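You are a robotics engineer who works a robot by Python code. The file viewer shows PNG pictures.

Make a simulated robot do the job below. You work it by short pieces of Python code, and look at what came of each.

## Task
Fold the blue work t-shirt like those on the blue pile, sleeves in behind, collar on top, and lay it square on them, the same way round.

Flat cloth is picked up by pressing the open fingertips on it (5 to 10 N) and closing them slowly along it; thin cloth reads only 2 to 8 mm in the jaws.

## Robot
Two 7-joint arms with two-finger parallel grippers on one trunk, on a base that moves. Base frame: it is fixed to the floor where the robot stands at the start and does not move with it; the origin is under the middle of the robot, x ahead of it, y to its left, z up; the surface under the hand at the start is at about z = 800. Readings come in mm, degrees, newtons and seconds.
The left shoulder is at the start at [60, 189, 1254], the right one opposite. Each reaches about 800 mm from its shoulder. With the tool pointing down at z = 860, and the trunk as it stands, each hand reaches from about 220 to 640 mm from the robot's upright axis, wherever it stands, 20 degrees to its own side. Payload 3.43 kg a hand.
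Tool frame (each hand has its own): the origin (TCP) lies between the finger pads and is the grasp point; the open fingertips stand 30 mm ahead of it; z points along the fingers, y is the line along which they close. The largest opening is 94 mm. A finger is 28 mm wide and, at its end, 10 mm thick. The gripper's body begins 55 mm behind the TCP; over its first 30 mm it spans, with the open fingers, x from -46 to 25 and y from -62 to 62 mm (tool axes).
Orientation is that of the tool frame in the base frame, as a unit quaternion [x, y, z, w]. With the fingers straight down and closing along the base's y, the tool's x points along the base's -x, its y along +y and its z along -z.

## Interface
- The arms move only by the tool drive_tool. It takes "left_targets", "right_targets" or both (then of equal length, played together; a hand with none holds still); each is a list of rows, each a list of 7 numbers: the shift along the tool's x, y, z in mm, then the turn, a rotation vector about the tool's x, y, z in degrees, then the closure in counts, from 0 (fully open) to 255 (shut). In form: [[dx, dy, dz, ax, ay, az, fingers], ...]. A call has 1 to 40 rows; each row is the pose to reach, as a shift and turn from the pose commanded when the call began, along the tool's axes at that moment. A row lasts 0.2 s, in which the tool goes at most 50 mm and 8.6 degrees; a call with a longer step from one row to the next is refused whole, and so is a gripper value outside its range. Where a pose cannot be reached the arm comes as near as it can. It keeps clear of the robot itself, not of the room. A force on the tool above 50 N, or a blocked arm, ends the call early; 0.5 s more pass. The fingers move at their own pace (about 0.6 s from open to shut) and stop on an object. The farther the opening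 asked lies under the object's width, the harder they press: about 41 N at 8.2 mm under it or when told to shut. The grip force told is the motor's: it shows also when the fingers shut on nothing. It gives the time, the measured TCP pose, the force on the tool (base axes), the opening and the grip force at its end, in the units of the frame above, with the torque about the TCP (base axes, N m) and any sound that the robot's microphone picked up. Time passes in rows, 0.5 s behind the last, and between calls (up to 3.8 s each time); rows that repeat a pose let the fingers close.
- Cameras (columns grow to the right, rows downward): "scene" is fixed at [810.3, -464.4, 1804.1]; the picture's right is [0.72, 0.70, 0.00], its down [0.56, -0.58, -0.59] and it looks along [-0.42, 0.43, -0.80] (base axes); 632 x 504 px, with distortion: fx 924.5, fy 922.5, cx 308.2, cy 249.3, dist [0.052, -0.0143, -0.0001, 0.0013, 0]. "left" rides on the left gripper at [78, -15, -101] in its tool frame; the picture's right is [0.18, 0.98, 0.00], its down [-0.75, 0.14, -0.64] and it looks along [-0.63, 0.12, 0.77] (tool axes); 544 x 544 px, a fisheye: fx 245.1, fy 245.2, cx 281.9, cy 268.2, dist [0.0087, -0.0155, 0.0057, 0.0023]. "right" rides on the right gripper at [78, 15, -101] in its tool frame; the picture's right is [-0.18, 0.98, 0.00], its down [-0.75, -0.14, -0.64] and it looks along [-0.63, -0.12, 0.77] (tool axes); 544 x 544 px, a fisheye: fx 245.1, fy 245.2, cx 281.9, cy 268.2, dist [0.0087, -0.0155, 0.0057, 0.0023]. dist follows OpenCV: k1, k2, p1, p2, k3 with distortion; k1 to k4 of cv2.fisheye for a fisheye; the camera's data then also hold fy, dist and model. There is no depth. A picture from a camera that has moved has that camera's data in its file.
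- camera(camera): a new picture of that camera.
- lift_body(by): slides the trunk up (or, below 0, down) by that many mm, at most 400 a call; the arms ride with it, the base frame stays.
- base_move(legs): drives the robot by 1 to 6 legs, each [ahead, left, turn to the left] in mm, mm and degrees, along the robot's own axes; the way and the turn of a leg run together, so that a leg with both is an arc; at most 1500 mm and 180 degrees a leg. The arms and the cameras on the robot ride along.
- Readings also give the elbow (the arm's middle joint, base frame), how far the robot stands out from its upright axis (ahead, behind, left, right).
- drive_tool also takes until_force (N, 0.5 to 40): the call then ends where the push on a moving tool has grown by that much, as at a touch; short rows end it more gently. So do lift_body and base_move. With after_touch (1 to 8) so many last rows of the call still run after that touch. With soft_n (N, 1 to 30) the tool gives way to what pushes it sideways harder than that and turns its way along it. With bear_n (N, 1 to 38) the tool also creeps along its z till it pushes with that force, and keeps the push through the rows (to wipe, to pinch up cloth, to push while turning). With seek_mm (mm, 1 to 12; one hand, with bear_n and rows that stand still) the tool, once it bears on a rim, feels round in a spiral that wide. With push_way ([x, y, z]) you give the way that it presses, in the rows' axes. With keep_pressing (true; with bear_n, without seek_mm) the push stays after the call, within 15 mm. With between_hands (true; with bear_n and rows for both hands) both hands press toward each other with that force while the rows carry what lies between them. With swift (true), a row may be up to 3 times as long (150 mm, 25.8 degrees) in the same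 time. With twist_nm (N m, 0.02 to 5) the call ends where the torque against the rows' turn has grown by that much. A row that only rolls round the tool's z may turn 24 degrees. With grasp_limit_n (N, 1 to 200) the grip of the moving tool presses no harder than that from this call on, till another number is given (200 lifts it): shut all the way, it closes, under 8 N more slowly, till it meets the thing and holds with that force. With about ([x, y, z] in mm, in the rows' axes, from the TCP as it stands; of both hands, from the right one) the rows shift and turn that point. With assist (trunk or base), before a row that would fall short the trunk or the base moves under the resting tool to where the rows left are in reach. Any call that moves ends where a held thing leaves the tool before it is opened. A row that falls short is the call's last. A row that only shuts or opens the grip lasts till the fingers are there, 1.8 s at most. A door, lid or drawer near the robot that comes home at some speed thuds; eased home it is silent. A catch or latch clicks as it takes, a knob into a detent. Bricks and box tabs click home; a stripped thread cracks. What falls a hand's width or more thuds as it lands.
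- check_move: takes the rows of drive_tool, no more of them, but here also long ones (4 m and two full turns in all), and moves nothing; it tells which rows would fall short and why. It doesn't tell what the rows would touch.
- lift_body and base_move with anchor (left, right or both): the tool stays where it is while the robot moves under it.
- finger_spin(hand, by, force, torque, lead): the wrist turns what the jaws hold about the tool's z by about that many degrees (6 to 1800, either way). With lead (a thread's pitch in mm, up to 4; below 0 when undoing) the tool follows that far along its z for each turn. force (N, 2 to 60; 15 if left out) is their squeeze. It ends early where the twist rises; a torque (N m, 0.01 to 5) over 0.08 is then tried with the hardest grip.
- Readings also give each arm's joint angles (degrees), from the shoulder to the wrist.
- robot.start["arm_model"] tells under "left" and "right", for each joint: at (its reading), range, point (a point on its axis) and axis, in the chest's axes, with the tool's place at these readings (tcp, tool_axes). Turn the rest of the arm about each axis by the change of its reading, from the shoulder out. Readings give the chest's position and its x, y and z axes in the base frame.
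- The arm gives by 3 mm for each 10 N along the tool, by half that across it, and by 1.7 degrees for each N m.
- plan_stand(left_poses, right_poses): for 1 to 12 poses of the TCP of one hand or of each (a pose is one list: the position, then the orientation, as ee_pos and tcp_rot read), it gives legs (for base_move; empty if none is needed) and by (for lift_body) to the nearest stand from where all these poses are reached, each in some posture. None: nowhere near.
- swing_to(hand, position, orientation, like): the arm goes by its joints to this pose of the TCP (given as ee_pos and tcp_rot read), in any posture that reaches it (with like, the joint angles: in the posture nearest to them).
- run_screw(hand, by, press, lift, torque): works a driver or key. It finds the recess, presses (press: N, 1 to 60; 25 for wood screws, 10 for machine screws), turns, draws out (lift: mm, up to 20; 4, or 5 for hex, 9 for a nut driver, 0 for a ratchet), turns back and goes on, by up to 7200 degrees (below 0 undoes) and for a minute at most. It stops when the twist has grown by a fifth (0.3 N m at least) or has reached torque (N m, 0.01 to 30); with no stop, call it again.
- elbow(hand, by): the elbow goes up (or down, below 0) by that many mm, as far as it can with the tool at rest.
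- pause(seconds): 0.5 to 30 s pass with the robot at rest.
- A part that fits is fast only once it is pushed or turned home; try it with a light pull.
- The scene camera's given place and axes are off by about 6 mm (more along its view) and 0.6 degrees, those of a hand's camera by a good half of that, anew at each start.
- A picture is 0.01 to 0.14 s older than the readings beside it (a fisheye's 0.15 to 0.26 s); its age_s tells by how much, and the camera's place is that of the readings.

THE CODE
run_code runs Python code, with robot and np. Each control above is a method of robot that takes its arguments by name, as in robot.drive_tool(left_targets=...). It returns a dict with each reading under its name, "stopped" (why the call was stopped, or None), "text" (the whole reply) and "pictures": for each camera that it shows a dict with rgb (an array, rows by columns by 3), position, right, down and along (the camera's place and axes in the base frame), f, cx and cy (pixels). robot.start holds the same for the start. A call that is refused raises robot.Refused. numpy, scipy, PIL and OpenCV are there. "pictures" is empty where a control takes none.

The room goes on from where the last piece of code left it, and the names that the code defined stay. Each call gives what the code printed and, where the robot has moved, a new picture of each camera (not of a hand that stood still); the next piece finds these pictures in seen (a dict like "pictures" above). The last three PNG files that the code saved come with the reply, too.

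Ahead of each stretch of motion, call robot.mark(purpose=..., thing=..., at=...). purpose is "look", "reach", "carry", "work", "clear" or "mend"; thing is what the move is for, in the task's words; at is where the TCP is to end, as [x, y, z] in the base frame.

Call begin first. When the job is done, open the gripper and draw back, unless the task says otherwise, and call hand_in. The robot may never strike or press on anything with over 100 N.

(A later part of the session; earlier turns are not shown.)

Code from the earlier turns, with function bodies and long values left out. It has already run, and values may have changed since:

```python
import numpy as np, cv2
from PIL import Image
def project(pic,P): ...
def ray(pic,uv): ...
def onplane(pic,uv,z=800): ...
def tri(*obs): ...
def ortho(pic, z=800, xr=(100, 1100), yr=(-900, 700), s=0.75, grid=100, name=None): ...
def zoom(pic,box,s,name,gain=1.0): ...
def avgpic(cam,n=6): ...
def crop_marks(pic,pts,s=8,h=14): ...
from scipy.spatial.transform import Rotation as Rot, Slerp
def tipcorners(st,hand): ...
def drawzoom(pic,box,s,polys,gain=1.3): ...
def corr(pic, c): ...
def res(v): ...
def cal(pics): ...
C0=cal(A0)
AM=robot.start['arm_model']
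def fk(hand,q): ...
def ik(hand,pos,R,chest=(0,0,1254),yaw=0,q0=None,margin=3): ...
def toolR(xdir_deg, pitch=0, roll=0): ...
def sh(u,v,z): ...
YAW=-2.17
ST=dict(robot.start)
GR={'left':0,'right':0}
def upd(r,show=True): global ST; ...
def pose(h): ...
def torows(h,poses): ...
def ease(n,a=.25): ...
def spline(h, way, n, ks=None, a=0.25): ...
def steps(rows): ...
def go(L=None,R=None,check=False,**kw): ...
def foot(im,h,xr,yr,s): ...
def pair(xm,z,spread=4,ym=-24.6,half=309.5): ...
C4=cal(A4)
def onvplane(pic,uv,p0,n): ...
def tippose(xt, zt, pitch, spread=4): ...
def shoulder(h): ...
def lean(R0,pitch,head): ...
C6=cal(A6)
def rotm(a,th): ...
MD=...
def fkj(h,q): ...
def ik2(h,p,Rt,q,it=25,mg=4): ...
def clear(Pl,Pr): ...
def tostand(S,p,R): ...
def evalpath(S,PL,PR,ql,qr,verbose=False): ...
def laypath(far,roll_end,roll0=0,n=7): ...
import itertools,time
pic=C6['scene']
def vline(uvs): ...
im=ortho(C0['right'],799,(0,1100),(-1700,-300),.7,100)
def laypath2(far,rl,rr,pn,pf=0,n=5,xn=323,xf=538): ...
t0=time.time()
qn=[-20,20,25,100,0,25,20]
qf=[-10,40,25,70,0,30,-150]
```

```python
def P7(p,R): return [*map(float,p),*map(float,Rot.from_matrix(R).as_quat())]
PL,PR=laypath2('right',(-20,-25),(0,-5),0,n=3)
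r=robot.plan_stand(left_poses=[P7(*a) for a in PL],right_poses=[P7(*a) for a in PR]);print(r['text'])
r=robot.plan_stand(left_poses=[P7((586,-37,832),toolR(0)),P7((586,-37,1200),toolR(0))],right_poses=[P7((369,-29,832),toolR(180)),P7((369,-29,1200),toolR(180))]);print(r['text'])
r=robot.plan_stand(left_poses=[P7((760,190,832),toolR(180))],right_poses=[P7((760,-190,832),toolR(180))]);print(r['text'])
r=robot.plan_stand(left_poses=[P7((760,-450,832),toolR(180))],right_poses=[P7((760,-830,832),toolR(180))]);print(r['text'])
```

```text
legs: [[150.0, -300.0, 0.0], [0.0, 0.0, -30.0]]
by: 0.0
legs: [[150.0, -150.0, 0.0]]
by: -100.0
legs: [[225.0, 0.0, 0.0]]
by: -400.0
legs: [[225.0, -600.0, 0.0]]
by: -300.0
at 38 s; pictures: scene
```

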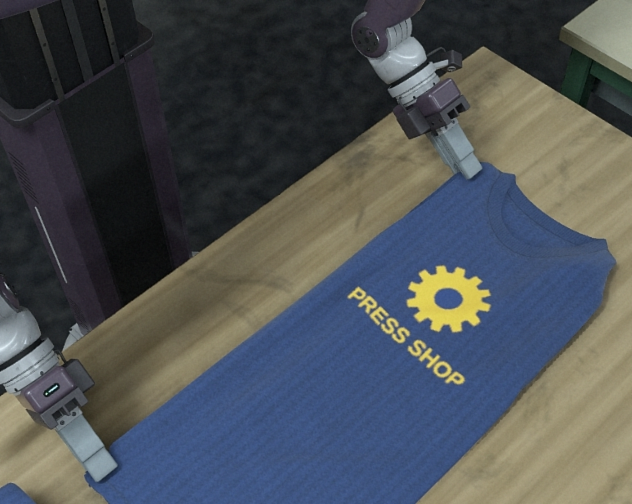

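```python
def rel(h,ds,gs):
    p,Rm=pose(h);return [(p+np.array(d,float),Rm,g) for d,g in zip(ds,gs)]
ds=[(0,0,0),(0,0,1),(-5,0,1.5),(-14,0.5,3),(-26,1,6),(-38,1.5,13),(-48,2,26),(-54,2,42),(-56,2,54)]
gs=[215,184,184,184,180,170,150,130,120]
L=rel('left',ds,gs);R=rel('right',ds,gs)
r=go(L,R,check=True)
if 'every row' in r['text']:
    robot.mark(purpose='clear',thing='blue work t-shirt, let go of the side fold',at=list(map(float,L[-1][0])))
    r=go(L,R)
```

```text
{'left_targets': (9, (np.float64(17.1), np.float64(0.0))), 'right_targets': (9, (np.float64(17.1), np.float64(0.0)))}
every row is in reach
{'left_targets': (9, (np.float64(17.1), np.float64(0.0))), 'right_targets': (9, (np.float64(17.1), np.float64(0.0)))}
t 46.0 stopped None base [-0.5, -0.8, -0.1] chest [0.7, -0.2, 1420.0]
  left [288.4, 289.3, 894.0] F [-0.1, -0.1, -0.1] open 50.3 g 0.1 q [56.2, 88.0, 54.2, 66.8, -44.4, -68.7, -116.0]
  right [265.1, -333.6, 894.7] F [-0.3, -0.2, -0.2] open 49.6 g 0.1 q [71.1, 87.3, 52.7, 66.2, -53.4, -63.4, -117.5]
at 46 s; pictures: scene, right, left
```

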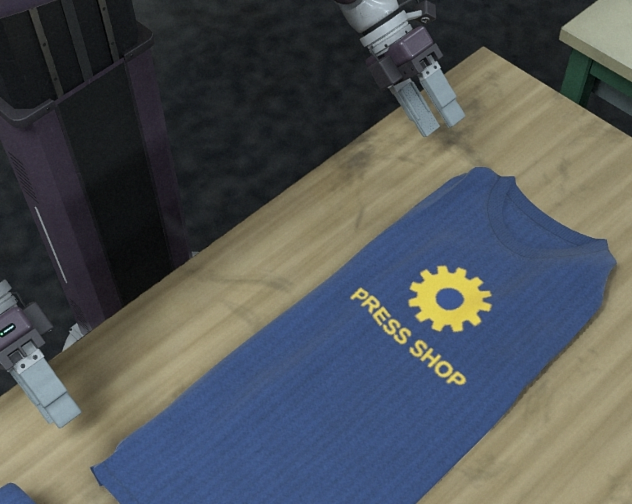

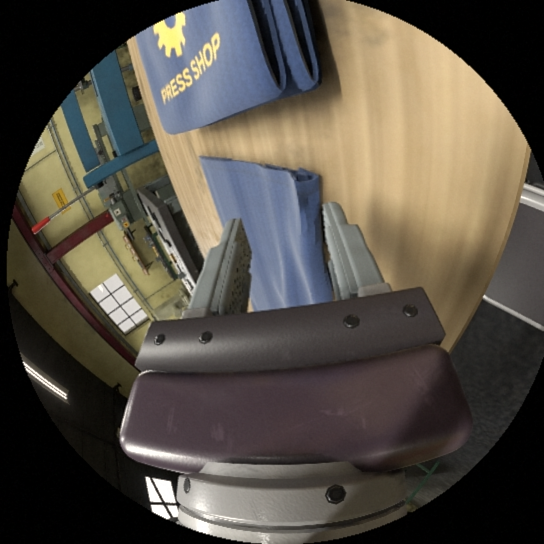

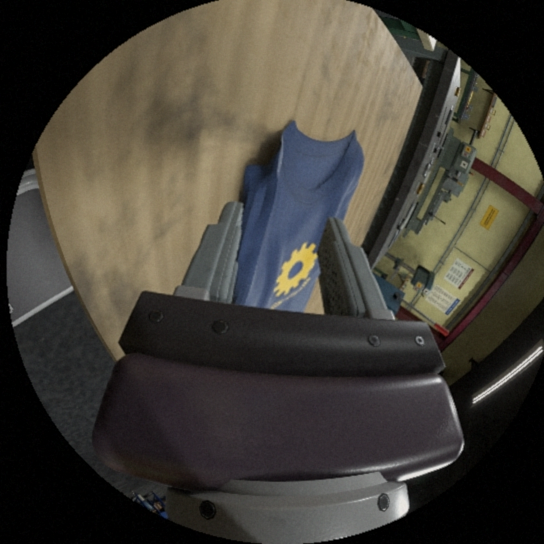

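```python
A7={k:avgpic(k,4) for k in ['left','right','scene']};C7=cal(A7);ST7=dict(ST)
im=ortho(C7['scene'],808,(250,700),(-420,400),1.6,50)
Image.fromarray(np.clip(im*1.5,0,255).astype(np.uint8)).save('z1.png')
a=zoom(A7['right'],(190,130,350,320),4,'z3.png',1.4);b=zoom(A7['left'],(220,110,380,300),4,'z3.png',2.0)
Image.fromarray(np.hstack([a,b])).save('z2.png')
zoom(A7['scene'],(330,150,632,400),4,'z3.png',1.6)
```

```text
at 46 s; pictures: z1.png, z2.png, z3.png
```

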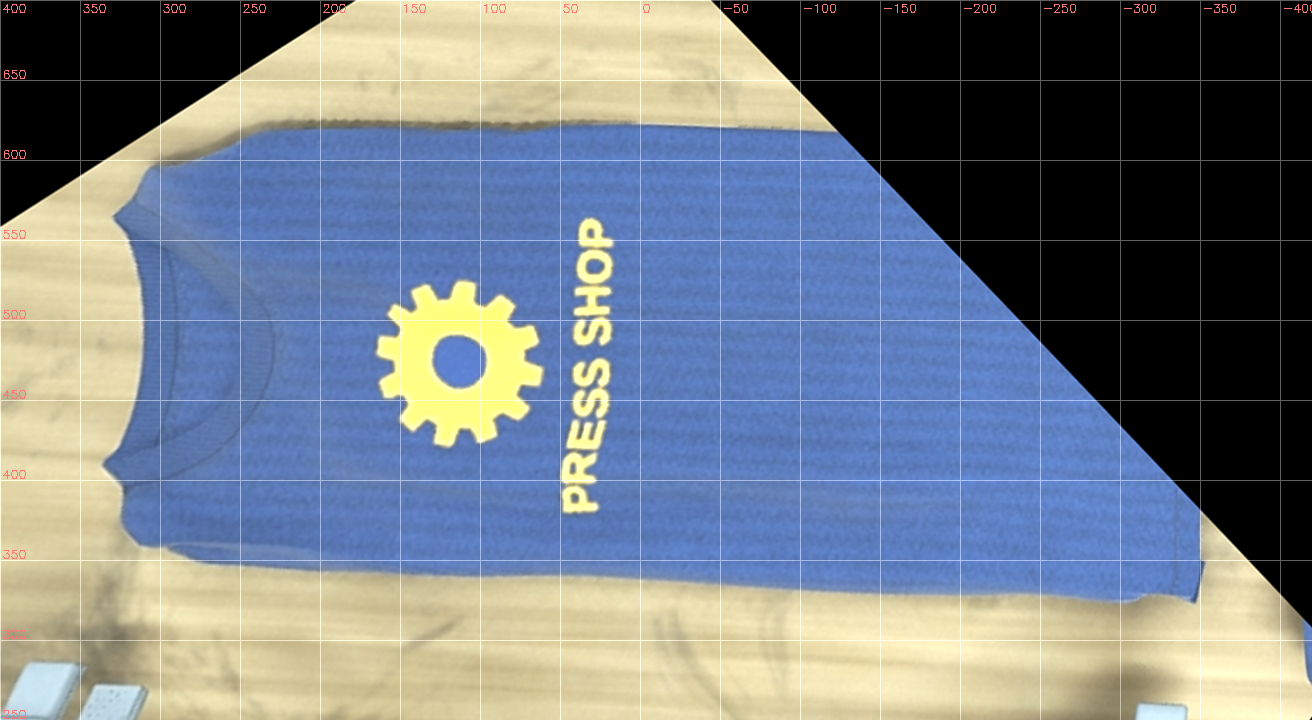

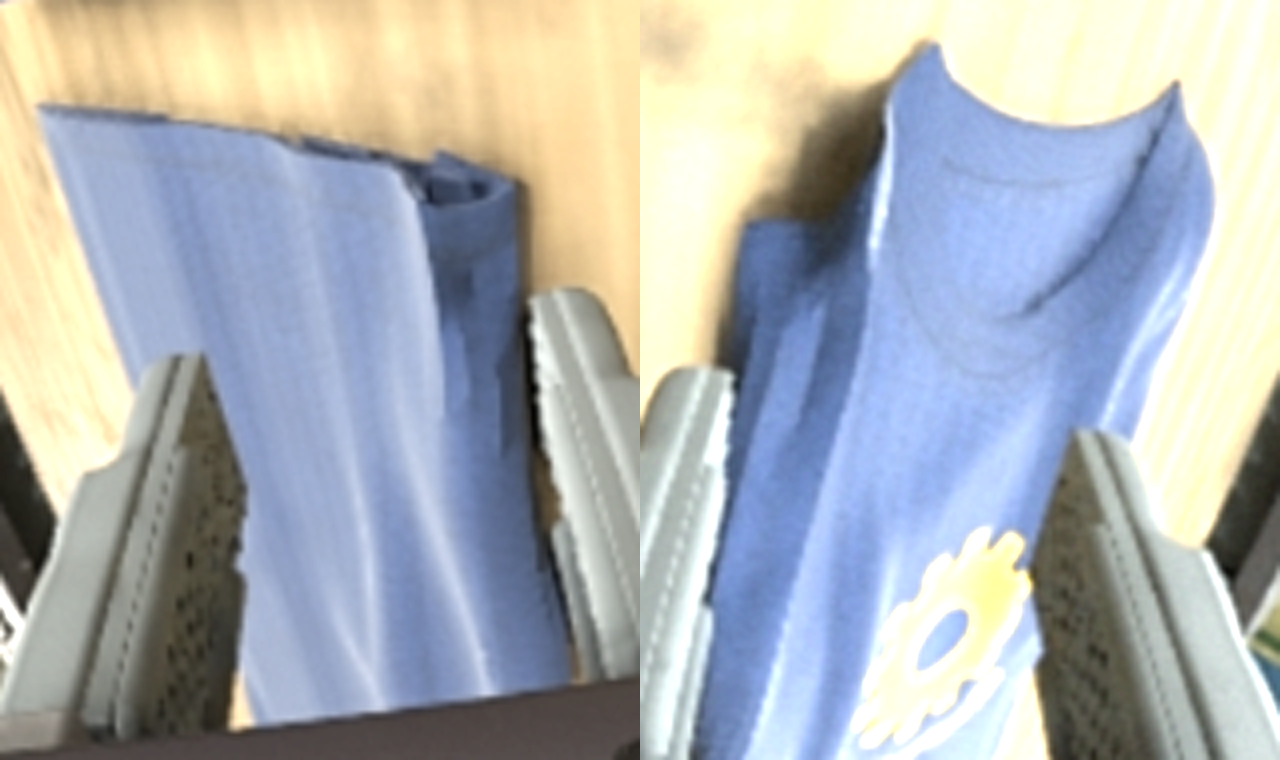

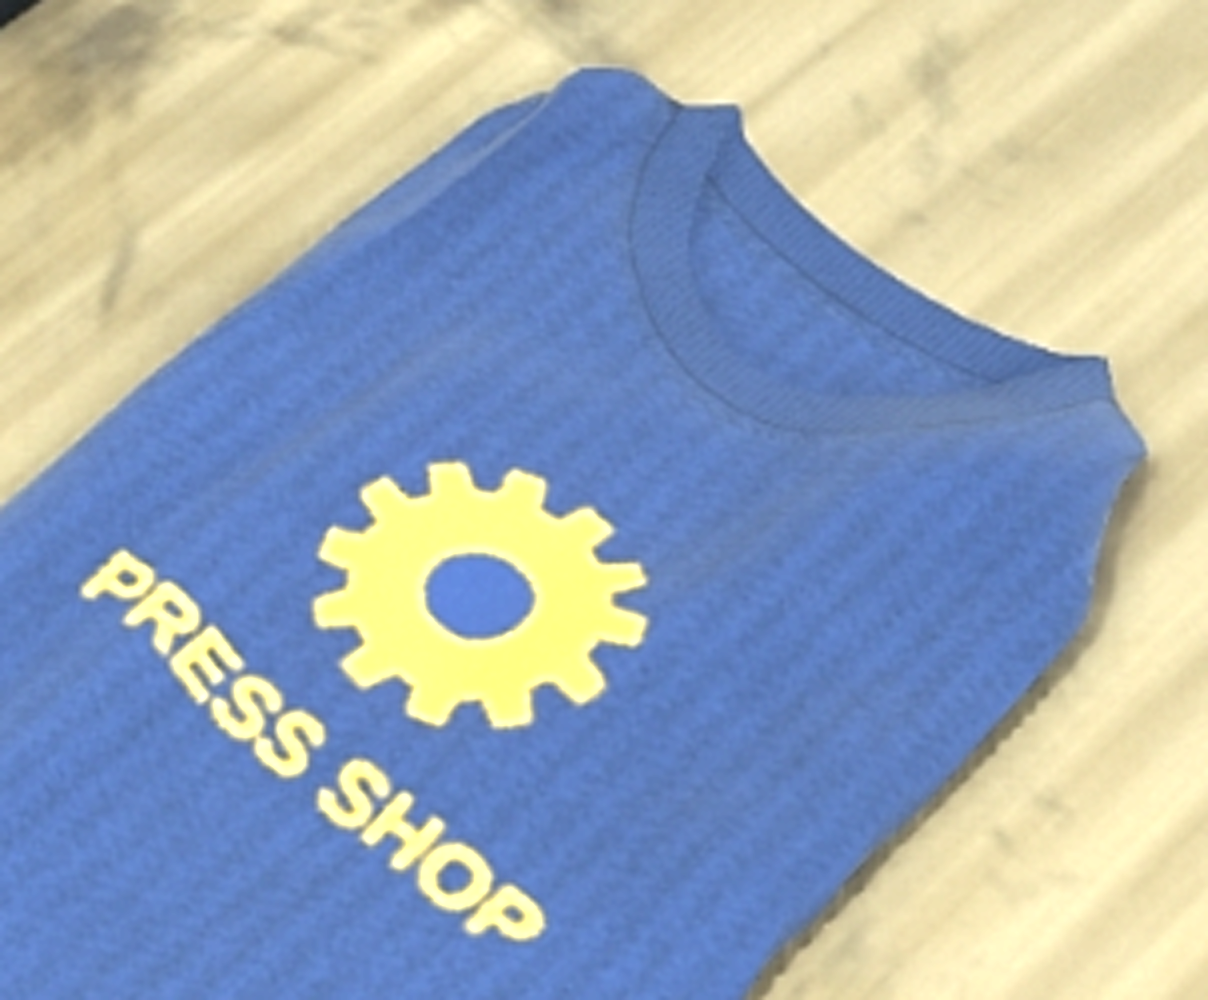

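```python
def qnow(h): return np.array(ST[h+'_joint angles'],float)
def jointpath(h,pT,RT,gT,n,qseed,bump=0,a=.3):
    c=np.array(ST['chest position']);Rc=np.array(ST['chest axes']).T
    q0=qnow(h);q1,e,_=ik2(h,Rc.T@(pT-c),Rc.T@RT,qseed,60);p0,R0=pose(h)
    def F(q):
        a_,B,_,_=fkj(h,q);return c+Rc@a_,Rc@B
    d0=p0-F(q0)[0];d1=pT-F(q1)[0];r0=Rot.from_matrix(R0@F(q0)[1].T).as_rotvec();r1=Rot.from_matrix(RT@F(q1)[1].T).as_rotvec()
    out=[]
    for s in ease(n,a):
        p,B=F(q0+(q1-q0)*s)
        out.append((p+d0*(1-s)+d1*s+[0,0,bump*np.sin(np.pi*s)],Rot.from_rotvec(r0*(1-s)+r1*s).as_matrix()@B,GR[h]+(gT-GR[h])*s))
    print(h,'q1',q1.round(),'err',round(e,1),'zmin',min(o[0][2] for o in out).round(),'zmax',max(o[0][2] for o in out).round())
    return out
def hands(c,ang,z,half=107.5,rl=0,rr=0,pl=0,pr=0):
    # left hand at heading ang from the centre c, right hand opposite; z = fingertips; rl, rr lean about the fold line; pl, pr lean outward
    d=np.array([np.cos(np.radians(ang)),np.sin(np.radians(ang)),0]);t=np.array([-d[1],d[0],0]);out=[]
    for sg,ro,pi in((1,rl,pl),(-1,rr,pr)):
        Rm=rotm(d,np.radians(ro))@rotm(-sg*t,np.radians(pi))@toolR(ang if sg>0 else ang+180)
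        out.append((np.array([c[0],c[1],z])+sg*half*d-30*Rm[:,2],Rm,255))
    return out
seq=[hands((478.5,-33),YAW,z) for z in (802,900,1000,1100)]+[hands((470,-33),YAW,1170,pl=5),hands((450,-30),10,1205,pl=5)]
seq+=[hands((430,y),a,1210,rl=rl) for a,y,rl in [(35,-20,0),(65,-10,0),(95,-20,0),(125,-50,7),(155,-90,14),(181,-120,20)]]
for cz in (1330,1370,1410):
    print(cz,evalpath((120,0,0,cz),[s[0] for s in seq],[s[1] for s in seq],[-20,40,25,70,0,20,-160],[-30,40,55,90,0,5,30],cz==1370))
lay=[hands((430,-765+324*s),181,1210-340*s,rl=20+5*s,rr=12*s*s) for s in np.linspace(0,1,6)]
for cz in (1330,1370,1410):
  for yb in (-600,-630,-660):
    print(cz,yb,evalpath((120,yb,0,cz),[s[0] for s in lay],[s[1] for s in lay],qn,qf,cz==1370 and yb==-630))
```

```text
1330 (np.float64(3.5), 82)
0 [ -29.  102.   13.   32.    0.   34. -153.] 0 [-40.  66.  61.  60.  -0.  -7.  42.] 0 79
1 [ -29.   74.   25.   51.    0.   29. -153.] 0 [-40.  41.  67.  78.  -0.  -6.  42.] 0 88
2 [ -29.   55.   29.   64.    0.   32. -153.] 0 [-40.  19.  65.  96.  -1.   1.  43.] 0 104
3 [ -29.   41.   27.   72.    0.   40. -153.] 0 [-40.   0.  56. 110.   0.  14.  42.] 0 135
4 [ -31.   28.   28.   80.   -4.   40. -149.] 0 [-41. -11.  47. 117.   0.  26.  43.] 0 147
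5 [ -30.   19.   28.   87.   -5.   42. -137.] 0 [-40. -14.  36. 129.   0.  29.  30.] 0 162
6 [ -23.   11.   31.   96.    0.   42. -122.] 0 [-33. -14.  30. 136.   0.  28.  -2.] 0 201
7 [-19.   1.  35. 107.   0.  37. -96.] 0 [-22. -10.  29. 131.   0.  29. -44.] 0 215
8 [-23.  -8.  37. 118.   0.  34. -62.] 0 [-13.  -2.  28. 122.   0.  32. -82.] 0 215
9 [-32.  -9.  37. 120.  11.  36. -32.] 0 [  -9.    6.   26.  112.    0.   36. -116.] 0 214
10 [-46.  -8.  37. 120.  28.  29.  -3.] 0 [  -9.   12.   24.  105.    0.   39. -146.] 0 205
11 [-58.  -3.  35. 118.  38.  17.  24.] 0 [ -12.   20.   13.  108.   -1.   39. -168.] 3 176
1370 (np.float64(3.1), 79)
1410 (np.float64(2.9), 80)
1330 -600 (np.float64(15.8), 124)
1330 -630 (np.float64(19.2), 144)
1330 -660 (np.float64(33.0), 182)
1370 -600 (np.float64(13.9), 128)
0 [-60.   1.  31. 118.  37.  16.  26.] 0 [ -10.   33.  -12.  123.   -3.   37. -168.] 7 148
1 [-51. -14.  62. 112.  77.  13. -23.] 0 [ -19.   43.   -9.  119.   -1.   28. -161.] 0 193
2 [-37. -13.  79. 110. 118.  19. -79.] 0 [ -28.   55.   -8.  110.   -4.   24. -149.] 0 190
3 [ -16.   -1.   91.   99.  124.   27. -110.] 0 [ -37.   69.   -8.   95.   -8.   27. -137.] 0 165
4 [  12.   24.   90.   84.  118.   27. -132.] 0 [ -44.   88.  -12.   70.   -9.   39. -130.] 0 167
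5 [  35.   48.   80.   69.   98.   21. -135.] 0 [ -50.  102.   -1.   32.  -10.   51. -125.] 26 191
1370 -630 (np.float64(25.7), 148)
1370 -660 (np.float64(40.1), 169)
1410 -600 (np.float64(21.6), 131)
1410 -630 (np.float64(36.1), 151)
1410 -660 (np.float64(49.8), 158)
at 46 s; pictures: none, as the robot has not moved
```

```python
t0=time.time()
up=[hands((478.5,-33),YAW,z) for z in (800,900,1000,1100)]+[hands((475,-33),YAW,1170,pl=0)]
best=[]
for xb,yb,yaw,cz in itertools.product((80,120),(0,50,100,150),(0,-15,-25),(1300,1360,1415)):
    e,c=evalpath((xb,yb,yaw,cz),[s[0] for s in up],[s[1] for s in up],[-20,40,25,70,0,20,-160],[-30,40,55,90,0,5,30])
    best.append((float(3*e+max(0,170-c)),float(e),c,xb,yb,yaw,cz))
for b in sorted(best)[:12]:print(b)
print()
def layseq(rl0,rl1,rr0,rr1,n=6):
    return [hands((430,-765+324*s),181,1210-340*s,rl=rl0+(rl1-rl0)*s,rr=rr0+(rr1-rr0)*s*s) for s in np.linspace(0,1,n)]
best=[]
for xb,yb,yaw,cz in itertools.product((100,130),(-630,-660,-690),(0,15,25),(1330,1370,1415)):
  for ln in [(15,25,0,15),(20,25,0,5)]:
    lay=layseq(*ln)
    e,c=evalpath((xb,yb,yaw,cz),[s[0] for s in lay],[s[1] for s in lay],qn,qf)
    best.append((float(3*e+max(0,170-c)),float(e),c,xb,yb,yaw,cz,ln))
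for b in sorted(best)[:14]:print(b)
print(time.time()-t0)
```

```text
(25.6, 0.2, 145, 120, 50, -25, 1415)
(25.9, 0.3, 145, 120, 150, -25, 1360)
(26.9, 0.3, 144, 120, 50, -25, 1360)
(31.9, 0.3, 139, 120, 50, -25, 1300)
(32.9, 0.3, 138, 80, 50, -25, 1360)
(33.3, 0.1, 137, 80, 0, -25, 1415)
(34.9, 0.3, 136, 80, 50, -25, 1300)
(34.9, 0.3, 136, 120, 100, -25, 1300)
(36.9, 0.3, 134, 80, 0, -25, 1300)
(36.9, 0.3, 134, 80, 50, -25, 1415)
(37.9, 0.3, 133, 120, 100, -25, 1360)
(38.3, 0.1, 132, 80, 0, -25, 1360)

(17.9, 0.3, 153, 130, -690, 15, 1330, (20, 25, 0, 5))
(20.1, 4.7, 164, 130, -690, 15, 1370, (20, 25, 0, 5))
(21.9, 0.3, 149, 100, -690, 25, 1370, (20, 25, 0, 5))
(22.7, 1.9, 153, 130, -660, 15, 1415, (20, 25, 0, 5))
(22.9, 0.3, 148, 130, -690, 25, 1415, (20, 25, 0, 5))
(23.3, 3.1, 156, 100, -660, 15, 1370, (20, 25, 0, 5))
(24.900000000000002, 8.3, 172, 100, -690, 15, 1330, (20, 25, 0, 5))
(30.8, 3.6, 150, 100, -660, 15, 1330, (20, 25, 0, 5))
(31.200000000000003, 10.4, 178, 130, -660, 0, 1330, (20, 25, 0, 5))
(31.6, 0.2, 139, 100, -690, 25, 1330, (20, 25, 0, 5))
(32.599999999999994, 8.2, 162, 100, -690, 25, 1415, (20, 25, 0, 5))
(33.5, 1.5, 141, 130, -660, 15, 1370, (20, 25, 0, 5))
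(36.9, 0.3, 134, 130, -690, 25, 1370, (20, 25, 0, 5))
(42.3, 6.1, 146, 130, -630, 0, 1370, (20, 25, 0, 5))
2.6452009677886963
at 46 s; pictures: none, as the robot has not moved
```

```python
SA=(110,40,-22)
def asnow(S,ps,dz=0):
    # poses meant for stand S, as they would lie if the robot stayed where it is
    b=ST['robot x, y, heading'];Rs=rotm([0,0,1],np.radians(b[2]-S[2]))
    return [(Rs@(p-[S[0],S[1],0])+[b[0],b[1],dz],Rs@Rm,g) for p,Rm,g in ps]
pre=hands((478.5,-33),YAW,865)
tl=asnow(SA,[pre[0]])[0];tr=asnow(SA,[pre[1]])[0]
L=jointpath('left',tl[0],tl[1],60,24,[0,60,25,60,0,25,-160],bump=45)
R=jointpath('right',tr[0],tr[1],60,24,[-30,60,50,70,0,5,30],bump=35)
r=go(L,R,check=True)
print(np.array([np.r_[a[0],b[0]] for a,b in zip(L,R)])[::2].round())
rot=[hands((478.5,-33),YAW,z) for z in (800,900,1000,1100,1170)]+[hands((465,-30),15,1215)]+[hands((445,-40),a,1230) for a in (45,75,105)]+[hands((430,-70),139,1230,rl=20)]
r=go(L[1::2]+asnow(SA,[s[0] for s in rot]),R[1::2]+asnow(SA,[s[1] for s in rot]),check=True)
```

```text
left q1 [ -12.   86.   25.   49.   -0.   20. -149.] err 0.2 zmin 883.0 zmax 895.0
right q1 [-47.  69.  50.  62.   4.  -0.  24.] err 0.1 zmin 892.0 zmax 898.0
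{'left_targets': (24, (np.float64(23.1), np.float64(5.3))), 'right_targets': (24, (np.float64(28.1), np.float64(5.2)))}
every row is in reach
[[ 289.  290.  893.  266. -332.  894.]
 [ 295.  293.  890.  275. -325.  893.]
 [ 308.  298.  885.  290. -310.  892.]
 [ 326.  303.  883.  309. -288.  892.]
 [ 349.  303.  884.  327. -259.  894.]
 [ 375.  296.  885.  341. -224.  896.]
 [ 401.  280.  887.  350. -182.  898.]
 [ 426.  254.  889.  350. -134.  898.]
 [ 447.  218.  890.  340.  -82.  897.]
 [ 462.  175.  891.  317.  -31.  896.]
 [ 468.  134.  893.  290.    8.  895.]
 [ 470.  109.  895.  271.   29.  895.]]
{'left_targets': (22, (np.float64(100.0), np.float64(39.3))), 'right_targets': (22, (np.float64(100.0), np.float64(34.0)))}
every row is in reach
at 46 s; pictures: scene
```

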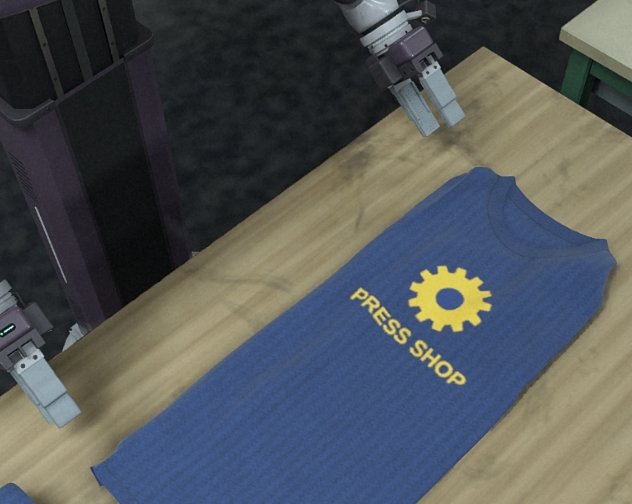

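```python
L=jointpath('left',tl[0],tl[1],60,22,[0,60,25,60,0,25,-160],bump=90)
R=jointpath('right',tr[0],tr[1],60,22,[-30,60,50,70,0,5,30],bump=60)
for SB,dz in [((130,-675,20),0),((130,-675,20),50),((140,-665,20),0)]:
  for ln in [(20,25,0,5),(20,30,0,20)]:
    lay=[hands((430,-765),181,1230,rl=20)]+layseq(*ln,n=8)
    print(SB,dz,ln)
    r=go(L[1::2]+asnow(SA,[s[0] for s in rot[:-1]])+asnow(SB,[s[0] for s in lay],dz),R[1::2]+asnow(SA,[s[1] for s in rot[:-1]])+asnow(SB,[s[1] for s in lay],dz),check=True)
r=go(L,R,check=True)
```

```text
left q1 [ -12.   86.   25.   49.   -0.   20. -149.] err 0.2 zmin 894.0 zmax 932.0
right q1 [-47.  69.  50.  62.   4.  -0.  24.] err 0.1 zmin 895.0 zmax 922.0
(130, -675, 20) 0 (20, 25, 0, 5)
{'left_targets': (29, (np.float64(305.5), np.float64(39.3))), 'right_targets': (29, (np.float64(194.8), np.float64(34.0)))}
left hand would fall short: row 21, 22, 23, 24, 25, 26, 27, 28, 29 (row 21: the arm would meet the robot's body; short by 120.0 mm and 15.0 degrees; another posture of the arm reaches the last pose; with assist the robot looks for a place from which the rows are in reach)
right hand would fall short: row 29 (row 29: the arm would meet the other arm; short by 61.0 mm and 2.0 degrees; the last pose is in reach with the trunk moved by -100.0 mm; with assist the robot looks for a place from which the rows are in reach)
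(130, -675, 20) 0 (20, 30, 0, 20)
{'left_targets': (29, (np.float64(305.5), np.float64(39.3))), 'right_targets': (29, (np.float64(194.8), np.float64(34.0)))}
left hand would fall short: row 21, 22, 23, 24, 25, 26, 27, 28 (row 21: the arm would meet the robot's body; short by 120.0 mm and 15.0 degrees; another posture of the arm reaches the last pose; with assist the robot looks for a place from which the rows are in reach)
right hand would fall short: row 28, 29 (row 28: the arm would meet the other arm; short by 39.0 mm and 2.0 degrees; no clear posture reaches the last pose from here; it does with the base 100.0 mm ahead and 0.0 to the left and the trunk moved by -150.0; with assist the robot looks for a place from which the rows are in reach)
(130, -675, 20) 50 (20, 25, 0, 5)
{'left_targets': (29, (np.float64(309.3), np.float64(39.3))), 'right_targets': (29, (np.float64(201.2), np.float64(34.0)))}
left hand would fall short: row 21, 22, 23, 24, 25, 26, 27, 28, 29 (row 21: the arm would meet the robot's body; short by 123.0 mm and 15.0 degrees; another posture of the arm reaches the last pose; with assist the robot looks for a place from which the rows are in reach)
right hand would fall short: row 29 (row 29: the arm would meet the other arm; short by 27.0 mm and 1.0 degrees; another posture of the arm reaches the last pose; with assist the robot looks for a place from which the rows are in reach)
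(130, -675, 20) 50 (20, 30, 0, 20)
{'left_targets': (29, (np.float64(309.3), np.float64(39.3))), 'right_targets': (29, (np.float64(201.2), np.float64(34.0)))}
left hand would fall short: row 21, 22, 23, 24, 25, 26, 27, 28, 29 (row 21: the arm would meet the robot's body; short by 123.0 mm and 15.0 degrees; another posture of the arm reaches the last pose; with assist the robot looks for a place from which the rows are in reach)
right hand would fall short: row 28, 29 (row 28: the arm would meet the other arm; short by 7.0 mm and 0.0 degrees; no clear posture reaches the last pose from here; it does with the base 100.0 mm ahead and 0.0 to the left; it does with the tool turned by [28.0, -10.0, 0.0] degrees about the base axes; with assist the robot looks for a place from which the rows are in reach)
(140, -665, 20) 0 (20, 25, 0, 5)
{'left_targets': (29, (np.float64(316.3), np.float64(39.3))), 'right_targets': (29, (np.float64(204.3), np.float64(34.0)))}
left hand would fall short: row 21, 22, 23, 24, 25, 26, 27, 28, 29 (row 21: the arm would meet the robot's body; short by 144.0 mm and 18.0 degrees; another posture of the arm reaches the last pose; with assist the robot looks for a place from which the rows are in reach)
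right hand would fall short: row 29 (row 29: the arm would meet the other arm; short by 39.0 mm and 1.0 degrees; another posture of the arm reaches the last pose; with assist the robot looks for a place from which the rows are in reach)
(140, -665, 20) 0 (20, 30, 0, 20)
{'left_targets': (29, (np.float64(316.3), np.float64(39.3))), 'right_targets': (29, (np.float64(204.3), np.float64(34.0)))}
left hand would fall short: row 21, 22, 23, 24, 25, 26, 27, 28, 29 (row 21: the arm would meet the robot's body; short by 144.0 mm and 18.0 degrees; another posture of the arm reaches the last pose; with assist the robot looks for a place from which the rows are in reach)
right hand would fall short: row 28, 29 (row 28: the arm would meet the other arm; short by 10.0 mm and 1.0 degrees; no clear posture reaches the last pose from here; it does with the base 71.0 mm ahead and 71.0 to the left; it does with the tool turned by [28.0, -10.0, 0.0] degrees about the base axes; with assist the robot looks for a place from which the rows are in reach)
{'left_targets': (22, (np.float64(25.9), np.float64(5.8))), 'right_targets': (22, (np.float64(30.9), np.float64(5.7)))}
every row is in reach
at 46 s; pictures: scene
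```

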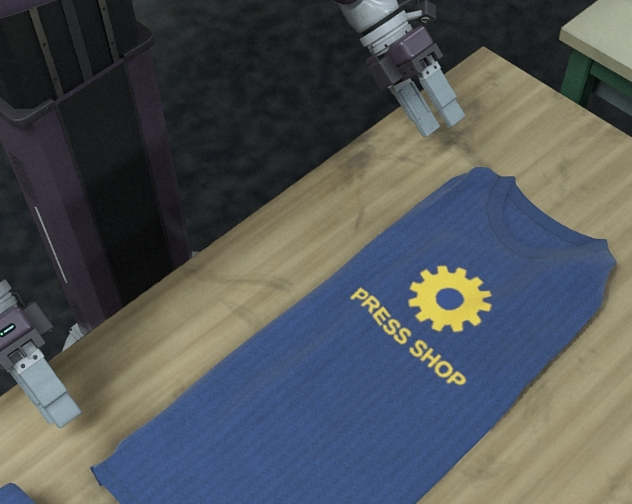

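```python
import re
def chk(Lp,Rp):
    r=robot.check_move(left_targets=torows('left',Lp),right_targets=torows('right',Rp))
    t=r['text'];
    if 'every row' in t: return 'OK'
    return ' | '.join(l.split(' hand')[0]+' '+l.split('short: ')[1].split(' degrees')[0] for l in t.split('\n') if 'fall short' in l)
def body_ok(S,ps,lim=262):
    m=1e9
    for p,Rm,g in ps:
        q,Rq=tostand(S,p,Rm)
        if q[2]>-290:
            cam=q+Rq@[95,0,-101];wr=q+Rq@[0,0,-205]
            m=min(m,cam[0]+.0015*cam[1]**2,wr[0]-50+.0015*wr[1]**2)
    return round(m)
def layv(far,rn0,rn1,rf0,rf1,pf0,n=6,ztop=1215):
    out=[]
    for s in np.linspace(0,1,n):
        rn=rn0+(rn1-rn0)*s;rf=rf0+(rf1-rf0)*s*s;pf=pf0*(1-s)
        c=(430,-765+324*s);z=ztop-(ztop-872)*s
        out.append(hands(c,181,z,rl=rn,rr=rf,pr=pf) if far=='right' else hands(c,1,z,rl=-rf,rr=-rn,pl=pf))
    return out
t0=time.time();res_=[]
for far,ybs,yaws,lns in(('right',(-600,-640,-680,-720),(0,15,30),[(15,25,0,10,0),(15,25,0,10,12)]),('left',(-460,-510,-560,-610),(-15,-30,-45),[(0,10,10,25,0),(-10,10,10,25,10)])):
  for xb,yb,yaw,cz,ln in itertools.product((20,60,100),ybs,yaws,(1300,1360,1415),lns):
    lay=layv(far,*ln,n=4);S=(xb,yb,yaw,cz)
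    b=min(body_ok(S,[s[0] for s in lay]),body_ok(S,[s[1] for s in lay]))
    if b<150: continue
    e,c=evalpath(S,[s[0] for s in lay],[s[1] for s in lay],*((qn,qf) if far=='right' else (qf,qn)))
    res_.append((float(2*e+max(0,160-c)),float(e),c,b,far,S,ln))
for far in('right','left'):
    for b in [x for x in sorted(res_) if x[4]==far][:10]:print(b)
print(time.time()-t0)
print([body_ok((*SA,1420),[s[1]]) for s in rot],body_ok((130,-675,20,1420),[layv('right',20,25,0,5,0)[0][0]]))
```

```text
(38.2, 18.1, 158, 151, 'right', (60, -720, 30, 1300), (15, 25, 0, 10, 0))
(48.4, 10.7, 133, 164, 'right', (60, -640, 15, 1300), (15, 25, 0, 10, 12))
(51.6, 25.8, 168, 151, 'right', (60, -720, 30, 1360), (15, 25, 0, 10, 0))
(52.0, 13.5, 135, 186, 'right', (20, -680, 30, 1300), (15, 25, 0, 10, 12))
(54.4, 18.2, 142, 151, 'right', (60, -720, 30, 1300), (15, 25, 0, 10, 12))
(54.8, 25.4, 156, 151, 'right', (60, -720, 30, 1360), (15, 25, 0, 10, 12))
(63.2, 18.1, 133, 164, 'right', (60, -640, 15, 1360), (15, 25, 0, 10, 12))
(63.4, 21.2, 139, 186, 'right', (20, -680, 30, 1360), (15, 25, 0, 10, 12))
(66.2, 12.6, 119, 164, 'right', (60, -640, 15, 1300), (15, 25, 0, 10, 0))
(68.6, 14.3, 120, 186, 'right', (20, -680, 30, 1300), (15, 25, 0, 10, 0))
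(115.8, 43.4, 131, 191, 'left', (60, -560, -30, 1415), (0, 10, 10, 25, 0))
(118.0, 16.0, 74, 205, 'left', (20, -610, -45, 1360), (-10, 10, 10, 25, 10))
(120.2, 43.6, 127, 220, 'left', (60, -510, -45, 1415), (0, 10, 10, 25, 0))
(121.2, 15.1, 69, 169, 'left', (60, -610, -45, 1415), (-10, 10, 10, 25, 10))
(121.6, 12.3, 63, 169, 'left', (60, -610, -45, 1360), (-10, 10, 10, 25, 10))
(122.8, 45.9, 129, 157, 'left', (100, -560, -30, 1415), (0, 10, 10, 25, 0))
(123.2, 42.6, 122, 230, 'left', (60, -510, -45, 1415), (-10, 10, 10, 25, 10))
(123.6, 42.3, 121, 199, 'left', (60, -560, -30, 1415), (-10, 10, 10, 25, 10))
(135.8, 14.4, 53, 160, 'left', (60, -610, -45, 1360), (0, 10, 10, 25, 0))
(135.8, 18.4, 61, 160, 'left', (60, -610, -45, 1415), (0, 10, 10, 25, 0))
4.4117536544799805
[1000000000, 1000000000, 1000000000, 1000000000, 179, 198, 252, 308, 357, 390] 84
at 46 s; pictures: none, as the robot has not moved
```

```python
t0=time.time();res_=[]
for xb,yb,yaw,cz2,ln in itertools.product((30,60,90),(-620,-655,-690),(0,12,24),(1200,1280),[(15,25,0,15,0),(15,25,0,15,12),(25,30,0,15,8)]):
    lay=layv('right',*ln,n=5)
    S1=(xb,yb,yaw,1415);S2=(xb,yb,yaw,cz2)
    b=body_ok(S1,[s[0] for s in lay[:3]])
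    if b<160: continue
    e1,c1=evalpath(S1,[s[0] for s in lay[:3]],[s[1] for s in lay[:3]],qn,qf)
    e2,c2=evalpath(S2,[s[0] for s in lay[2:]],[s[1] for s in lay[2:]],qn,qf)
    res_.append((float(2*max(e1,e2)+max(0,170-min(c1,c2))),float(e1),float(e2),c1,c2,b,S2,ln))
for b in sorted(res_)[:10]:
    S2,ln=b[6],b[7];lay=layv('right',*ln,n=9);dz=1420-S2[3]
    seqL=L[3::4]+[L[-1]]+asnow(SA,[s[0] for s in rot[3:-1]]);seqR=R[3::4]+[R[-1]]+asnow(SA,[s[1] for s in rot[3:-1]])
    n0=len(seqL)
    seqL+=asnow(S2,[s[0] for s in lay[:5]])+asnow(S2,[s[0] for s in lay[4:]],dz)
    seqR+=asnow(S2,[s[1] for s in lay[:5]])+asnow(S2,[s[1] for s in lay[4:]],dz)
    print(b,n0,chk(seqL,seqR))
print(time.time()-t0)
```

```text
(55.2, 10.5, 11.1, 137, 203, 183, (30, -620, 24, 1280), (25, 30, 0, 15, 8)) 12 left row 13, 14, 15, 16, 17 (row 13: the arm would meet the other arm; short by 20.0 mm and 2.0 | right row 13, 16, 22 (row 13: joint 7 at its end (1 is at the shoulder); short by 11.0 mm and 2.0
(56.6, 6.2, 21.3, 156, 200, 164, (60, -620, 12, 1280), (25, 30, 0, 15, 8)) 12 left row 14, 15, 16, 17 (row 14: the arm would meet the robot's body; short by 42.0 mm and 0.0 | right row 17, 22 (row 17: the arm would meet the other arm; short by 56.0 mm and 2.0
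(57.2, 3.8, 23.1, 159, 206, 182, (30, -655, 24, 1280), (25, 30, 0, 15, 8)) 12 left row 14, 15, 16, 17, 18 (row 14: the arm would meet the robot's body; short by 41.0 mm and 0.0 | right row 22 (row 22: joint 6 at its end (1 is at the shoulder); short by 31.0 mm and 2.0
(60.6, 6.2, 23.3, 156, 202, 164, (60, -620, 12, 1200), (25, 30, 0, 15, 8)) 12 left row 14, 15, 16, 17 (row 14: the arm would meet the robot's body; short by 42.0 mm and 0.0 | right row 17, 22 (row 17: the arm would meet the other arm; short by 56.0 mm and 2.0
(61.8, 10.5, 14.4, 137, 205, 183, (30, -620, 24, 1200), (25, 30, 0, 15, 8)) 12 left row 13, 14, 15, 16, 17 (row 13: the arm would meet the other arm; short by 20.0 mm and 2.0 | right row 13, 16, 22 (row 13: joint 7 at its end (1 is at the shoulder); short by 11.0 mm and 2.0
(66.2, 3.8, 27.6, 159, 203, 182, (30, -655, 24, 1200), (25, 30, 0, 15, 8)) 12 left row 14, 15, 16, 17, 18 (row 14: the arm would meet the robot's body; short by 41.0 mm and 0.0 | right row 22 (row 22: joint 6 at its end (1 is at the shoulder); short by 56.0 mm and 4.0
(67.6, 0.1, 33.8, 194, 201, 163, (60, -655, 12, 1280), (25, 30, 0, 15, 8)) 12 left row 14, 15, 16, 17, 18, 19, 20 (row 14: the arm would meet the robot's body; short by 41.0 mm and 0.0 | right row 20, 22 (row 20: the arm would meet the other arm; short by 44.0 mm and 2.0
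(71.0, 8.2, 30.0, 159, 197, 194, (30, -620, 12, 1280), (25, 30, 0, 15, 8)) 12 right row 22 (row 22: joint 6 at its end (1 is at the shoulder); short by 53.0 mm and 3.0
(74.8, 0.1, 37.4, 194, 199, 163, (60, -655, 12, 1200), (25, 30, 0, 15, 8)) 12 left row 14, 15, 16, 17, 18 (row 14: the arm would meet the robot's body; short by 41.0 mm and 0.0 | right row 21, 22 (row 21: joint 6 at its end (1 is at the shoulder); short by 24.0 mm and 1.0
(75.4, 0.1, 37.7, 195, 200, 185, (30, -690, 24, 1280), (25, 30, 0, 15, 8)) 12 right row 21, 22 (row 21: joint 6 at its end (1 is at the shoulder); short by 6.0 mm and 0.0
40.953362226486206
at 46 s; pictures: scene
```

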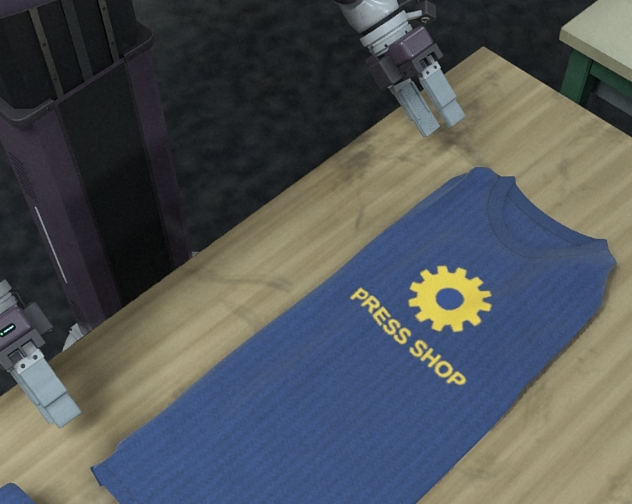

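```python
def legto(S):
    b=ST['robot x, y, heading'];th=np.radians(S[2]-b[2]);a=np.radians(b[2])
    d=np.array([[np.cos(a),np.sin(a)],[-np.sin(a),np.cos(a)]])@(np.array(S[:2])-b[:2])
    V=np.eye(2) if abs(th)<1e-6 else np.array([[np.sin(th),-(1-np.cos(th))],[1-np.cos(th),np.sin(th)]])/th
    l=np.linalg.solve(V,d);return [float(l[0]),float(l[1]),float(np.degrees(th))]
robot.mark(purpose='reach',thing='blue work t-shirt, middle of the folded strip at both edges',at=[586,-37,835])
r=go(L,R)
if r['stopped'] is None:
    print(legto(SA))
    r=upd(robot.base_move(legs=[legto(SA)]));print(r['text'])
```

```text
{'left_targets': (22, (np.float64(25.9), np.float64(5.8))), 'right_targets': (22, (np.float64(30.9), np.float64(5.7)))}
t 51.5 stopped None base [-0.5, -0.8, -0.1] chest [2.8, 0.7, 1414.3]
  left [469.6, 105.0, 896.2] F [-0.1, 0.0, -0.3] open 70.0 g 0.1 q [-11.7, 80.4, 34.9, 43.4, 0.1, 21.0, -148.7]
  right [266.8, 32.5, 894.8] F [0.0, 0.0, 0.1] open 70.4 g 0.1 q [-47.1, 74.8, 33.7, 77.0, 0.6, -5.6, 26.6]
[101.24661215415009, 61.596904567724586, -21.9]
t 53.2 stopped None base [112.3, 38.3, -22.0] chest [111.1, 42.3, 1414.3]
  left [583.1, -37.0, 897.2] F [-0.1, 0.0, -0.3] open 70.0 g 0.1 q [-11.7, 80.2, 35.1, 43.6, 0.0, 20.9, -148.6]
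  right [368.4, -27.5, 895.7] F [-0.1, -0.3, -0.2] open 70.4 g 0.1 q [-47.3, 74.7, 33.8, 77.1, 0.8, -5.6, 26.5]
clock: 53.2
left_ee_pos: [583.1, -37.0, 897.2]
left_tcp_rot: [1.0, -0.021, 0.001, 0.001]
left_ft_force: [-0.1, 0.0, -0.3]
left_ft_torque: [0.01, -0.01, 0.0]
left_opening: 70.0
left_grasp_force: 0.1
left_joint angles: [-11.7, 80.2, 35.1, 43.6, 0.0, 20.9, -148.6]
left_elbow: [474.0, 35.8, 1343.2]
right_ee_pos: [368.4, -27.5, 895.7]
right_tcp_rot: [0.019, 1.0, 0.0, 0.001]
right_ft_force: [-0.1, -0.3, -0.2]
right_ft_torque: [0.05, -0.01, 0.0]
right_opening: 70.4
right_grasp_force: 0.1
right_joint angles: [-47.3, 74.7, 33.8, 77.1, 0.8, -5.6, 26.5]
right_elbow: [360.0, -31.2, 1374.0]
trunk travel left (down, up): [-987.0, 3.0]
robot x, y, heading: [112.3, 38.3, -22.0]
stands out: [560.0, 250.0, 270.0, 280.0]
chest position: [111.1, 42.3, 1414.3]
chest axes: [[0.9265, -0.3763, -0.0001], [0.3763, 0.9265, -0.0002], [0.0001, 0.0002, 1.0]]
at 53 s; pictures: scene, right, left
```

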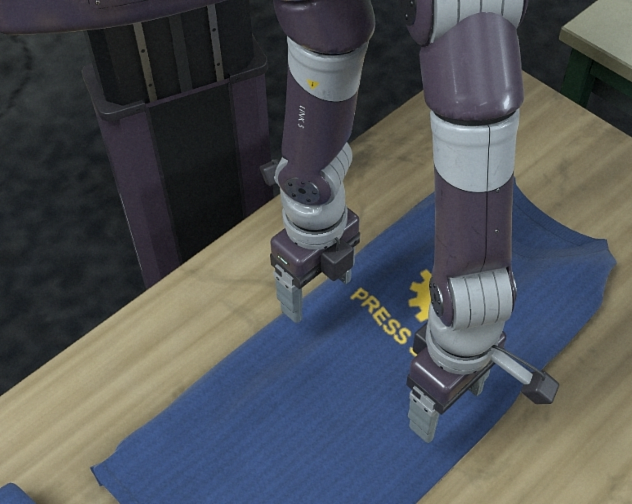

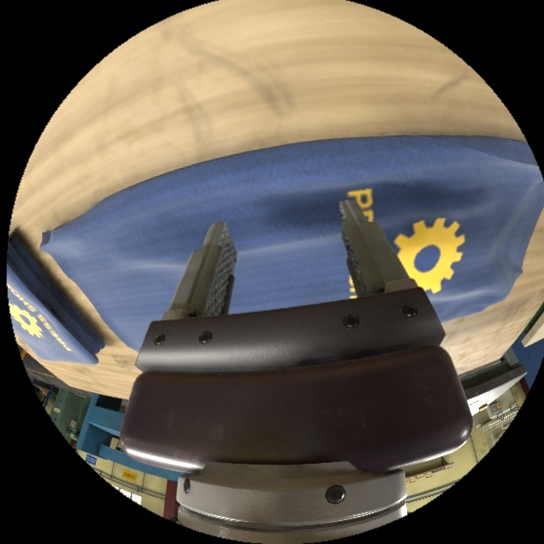

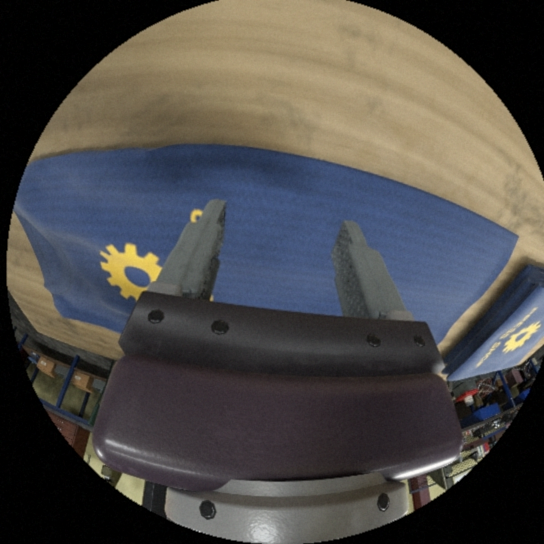

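```python
A8={k:avgpic(k,4) for k in ['left','right','scene']};C8=cal(A8);ST8=dict(ST)
xr=(280,680);yr=(-420,380)
a=foot(ortho(C8['left'],806,xr,yr,1.5,50),'left',xr,yr,1.5);b=foot(ortho(C8['right'],808,xr,yr,1.5,50),'right',xr,yr,1.5)
Image.fromarray(np.clip(np.vstack([a*1.7,b*1.3]),0,255).astype(np.uint8)).save('z1.png')
TL=tipcorners(ST,'left');TR=tipcorners(ST,'right')
Image.fromarray(drawzoom(C8['scene'],(260,250,520,460),4,[TL[:4],TL[4:],TR[:4],TR[4:]])).save('z2.png')
```

```text
at 53 s; pictures: z1.png, z2.png
```

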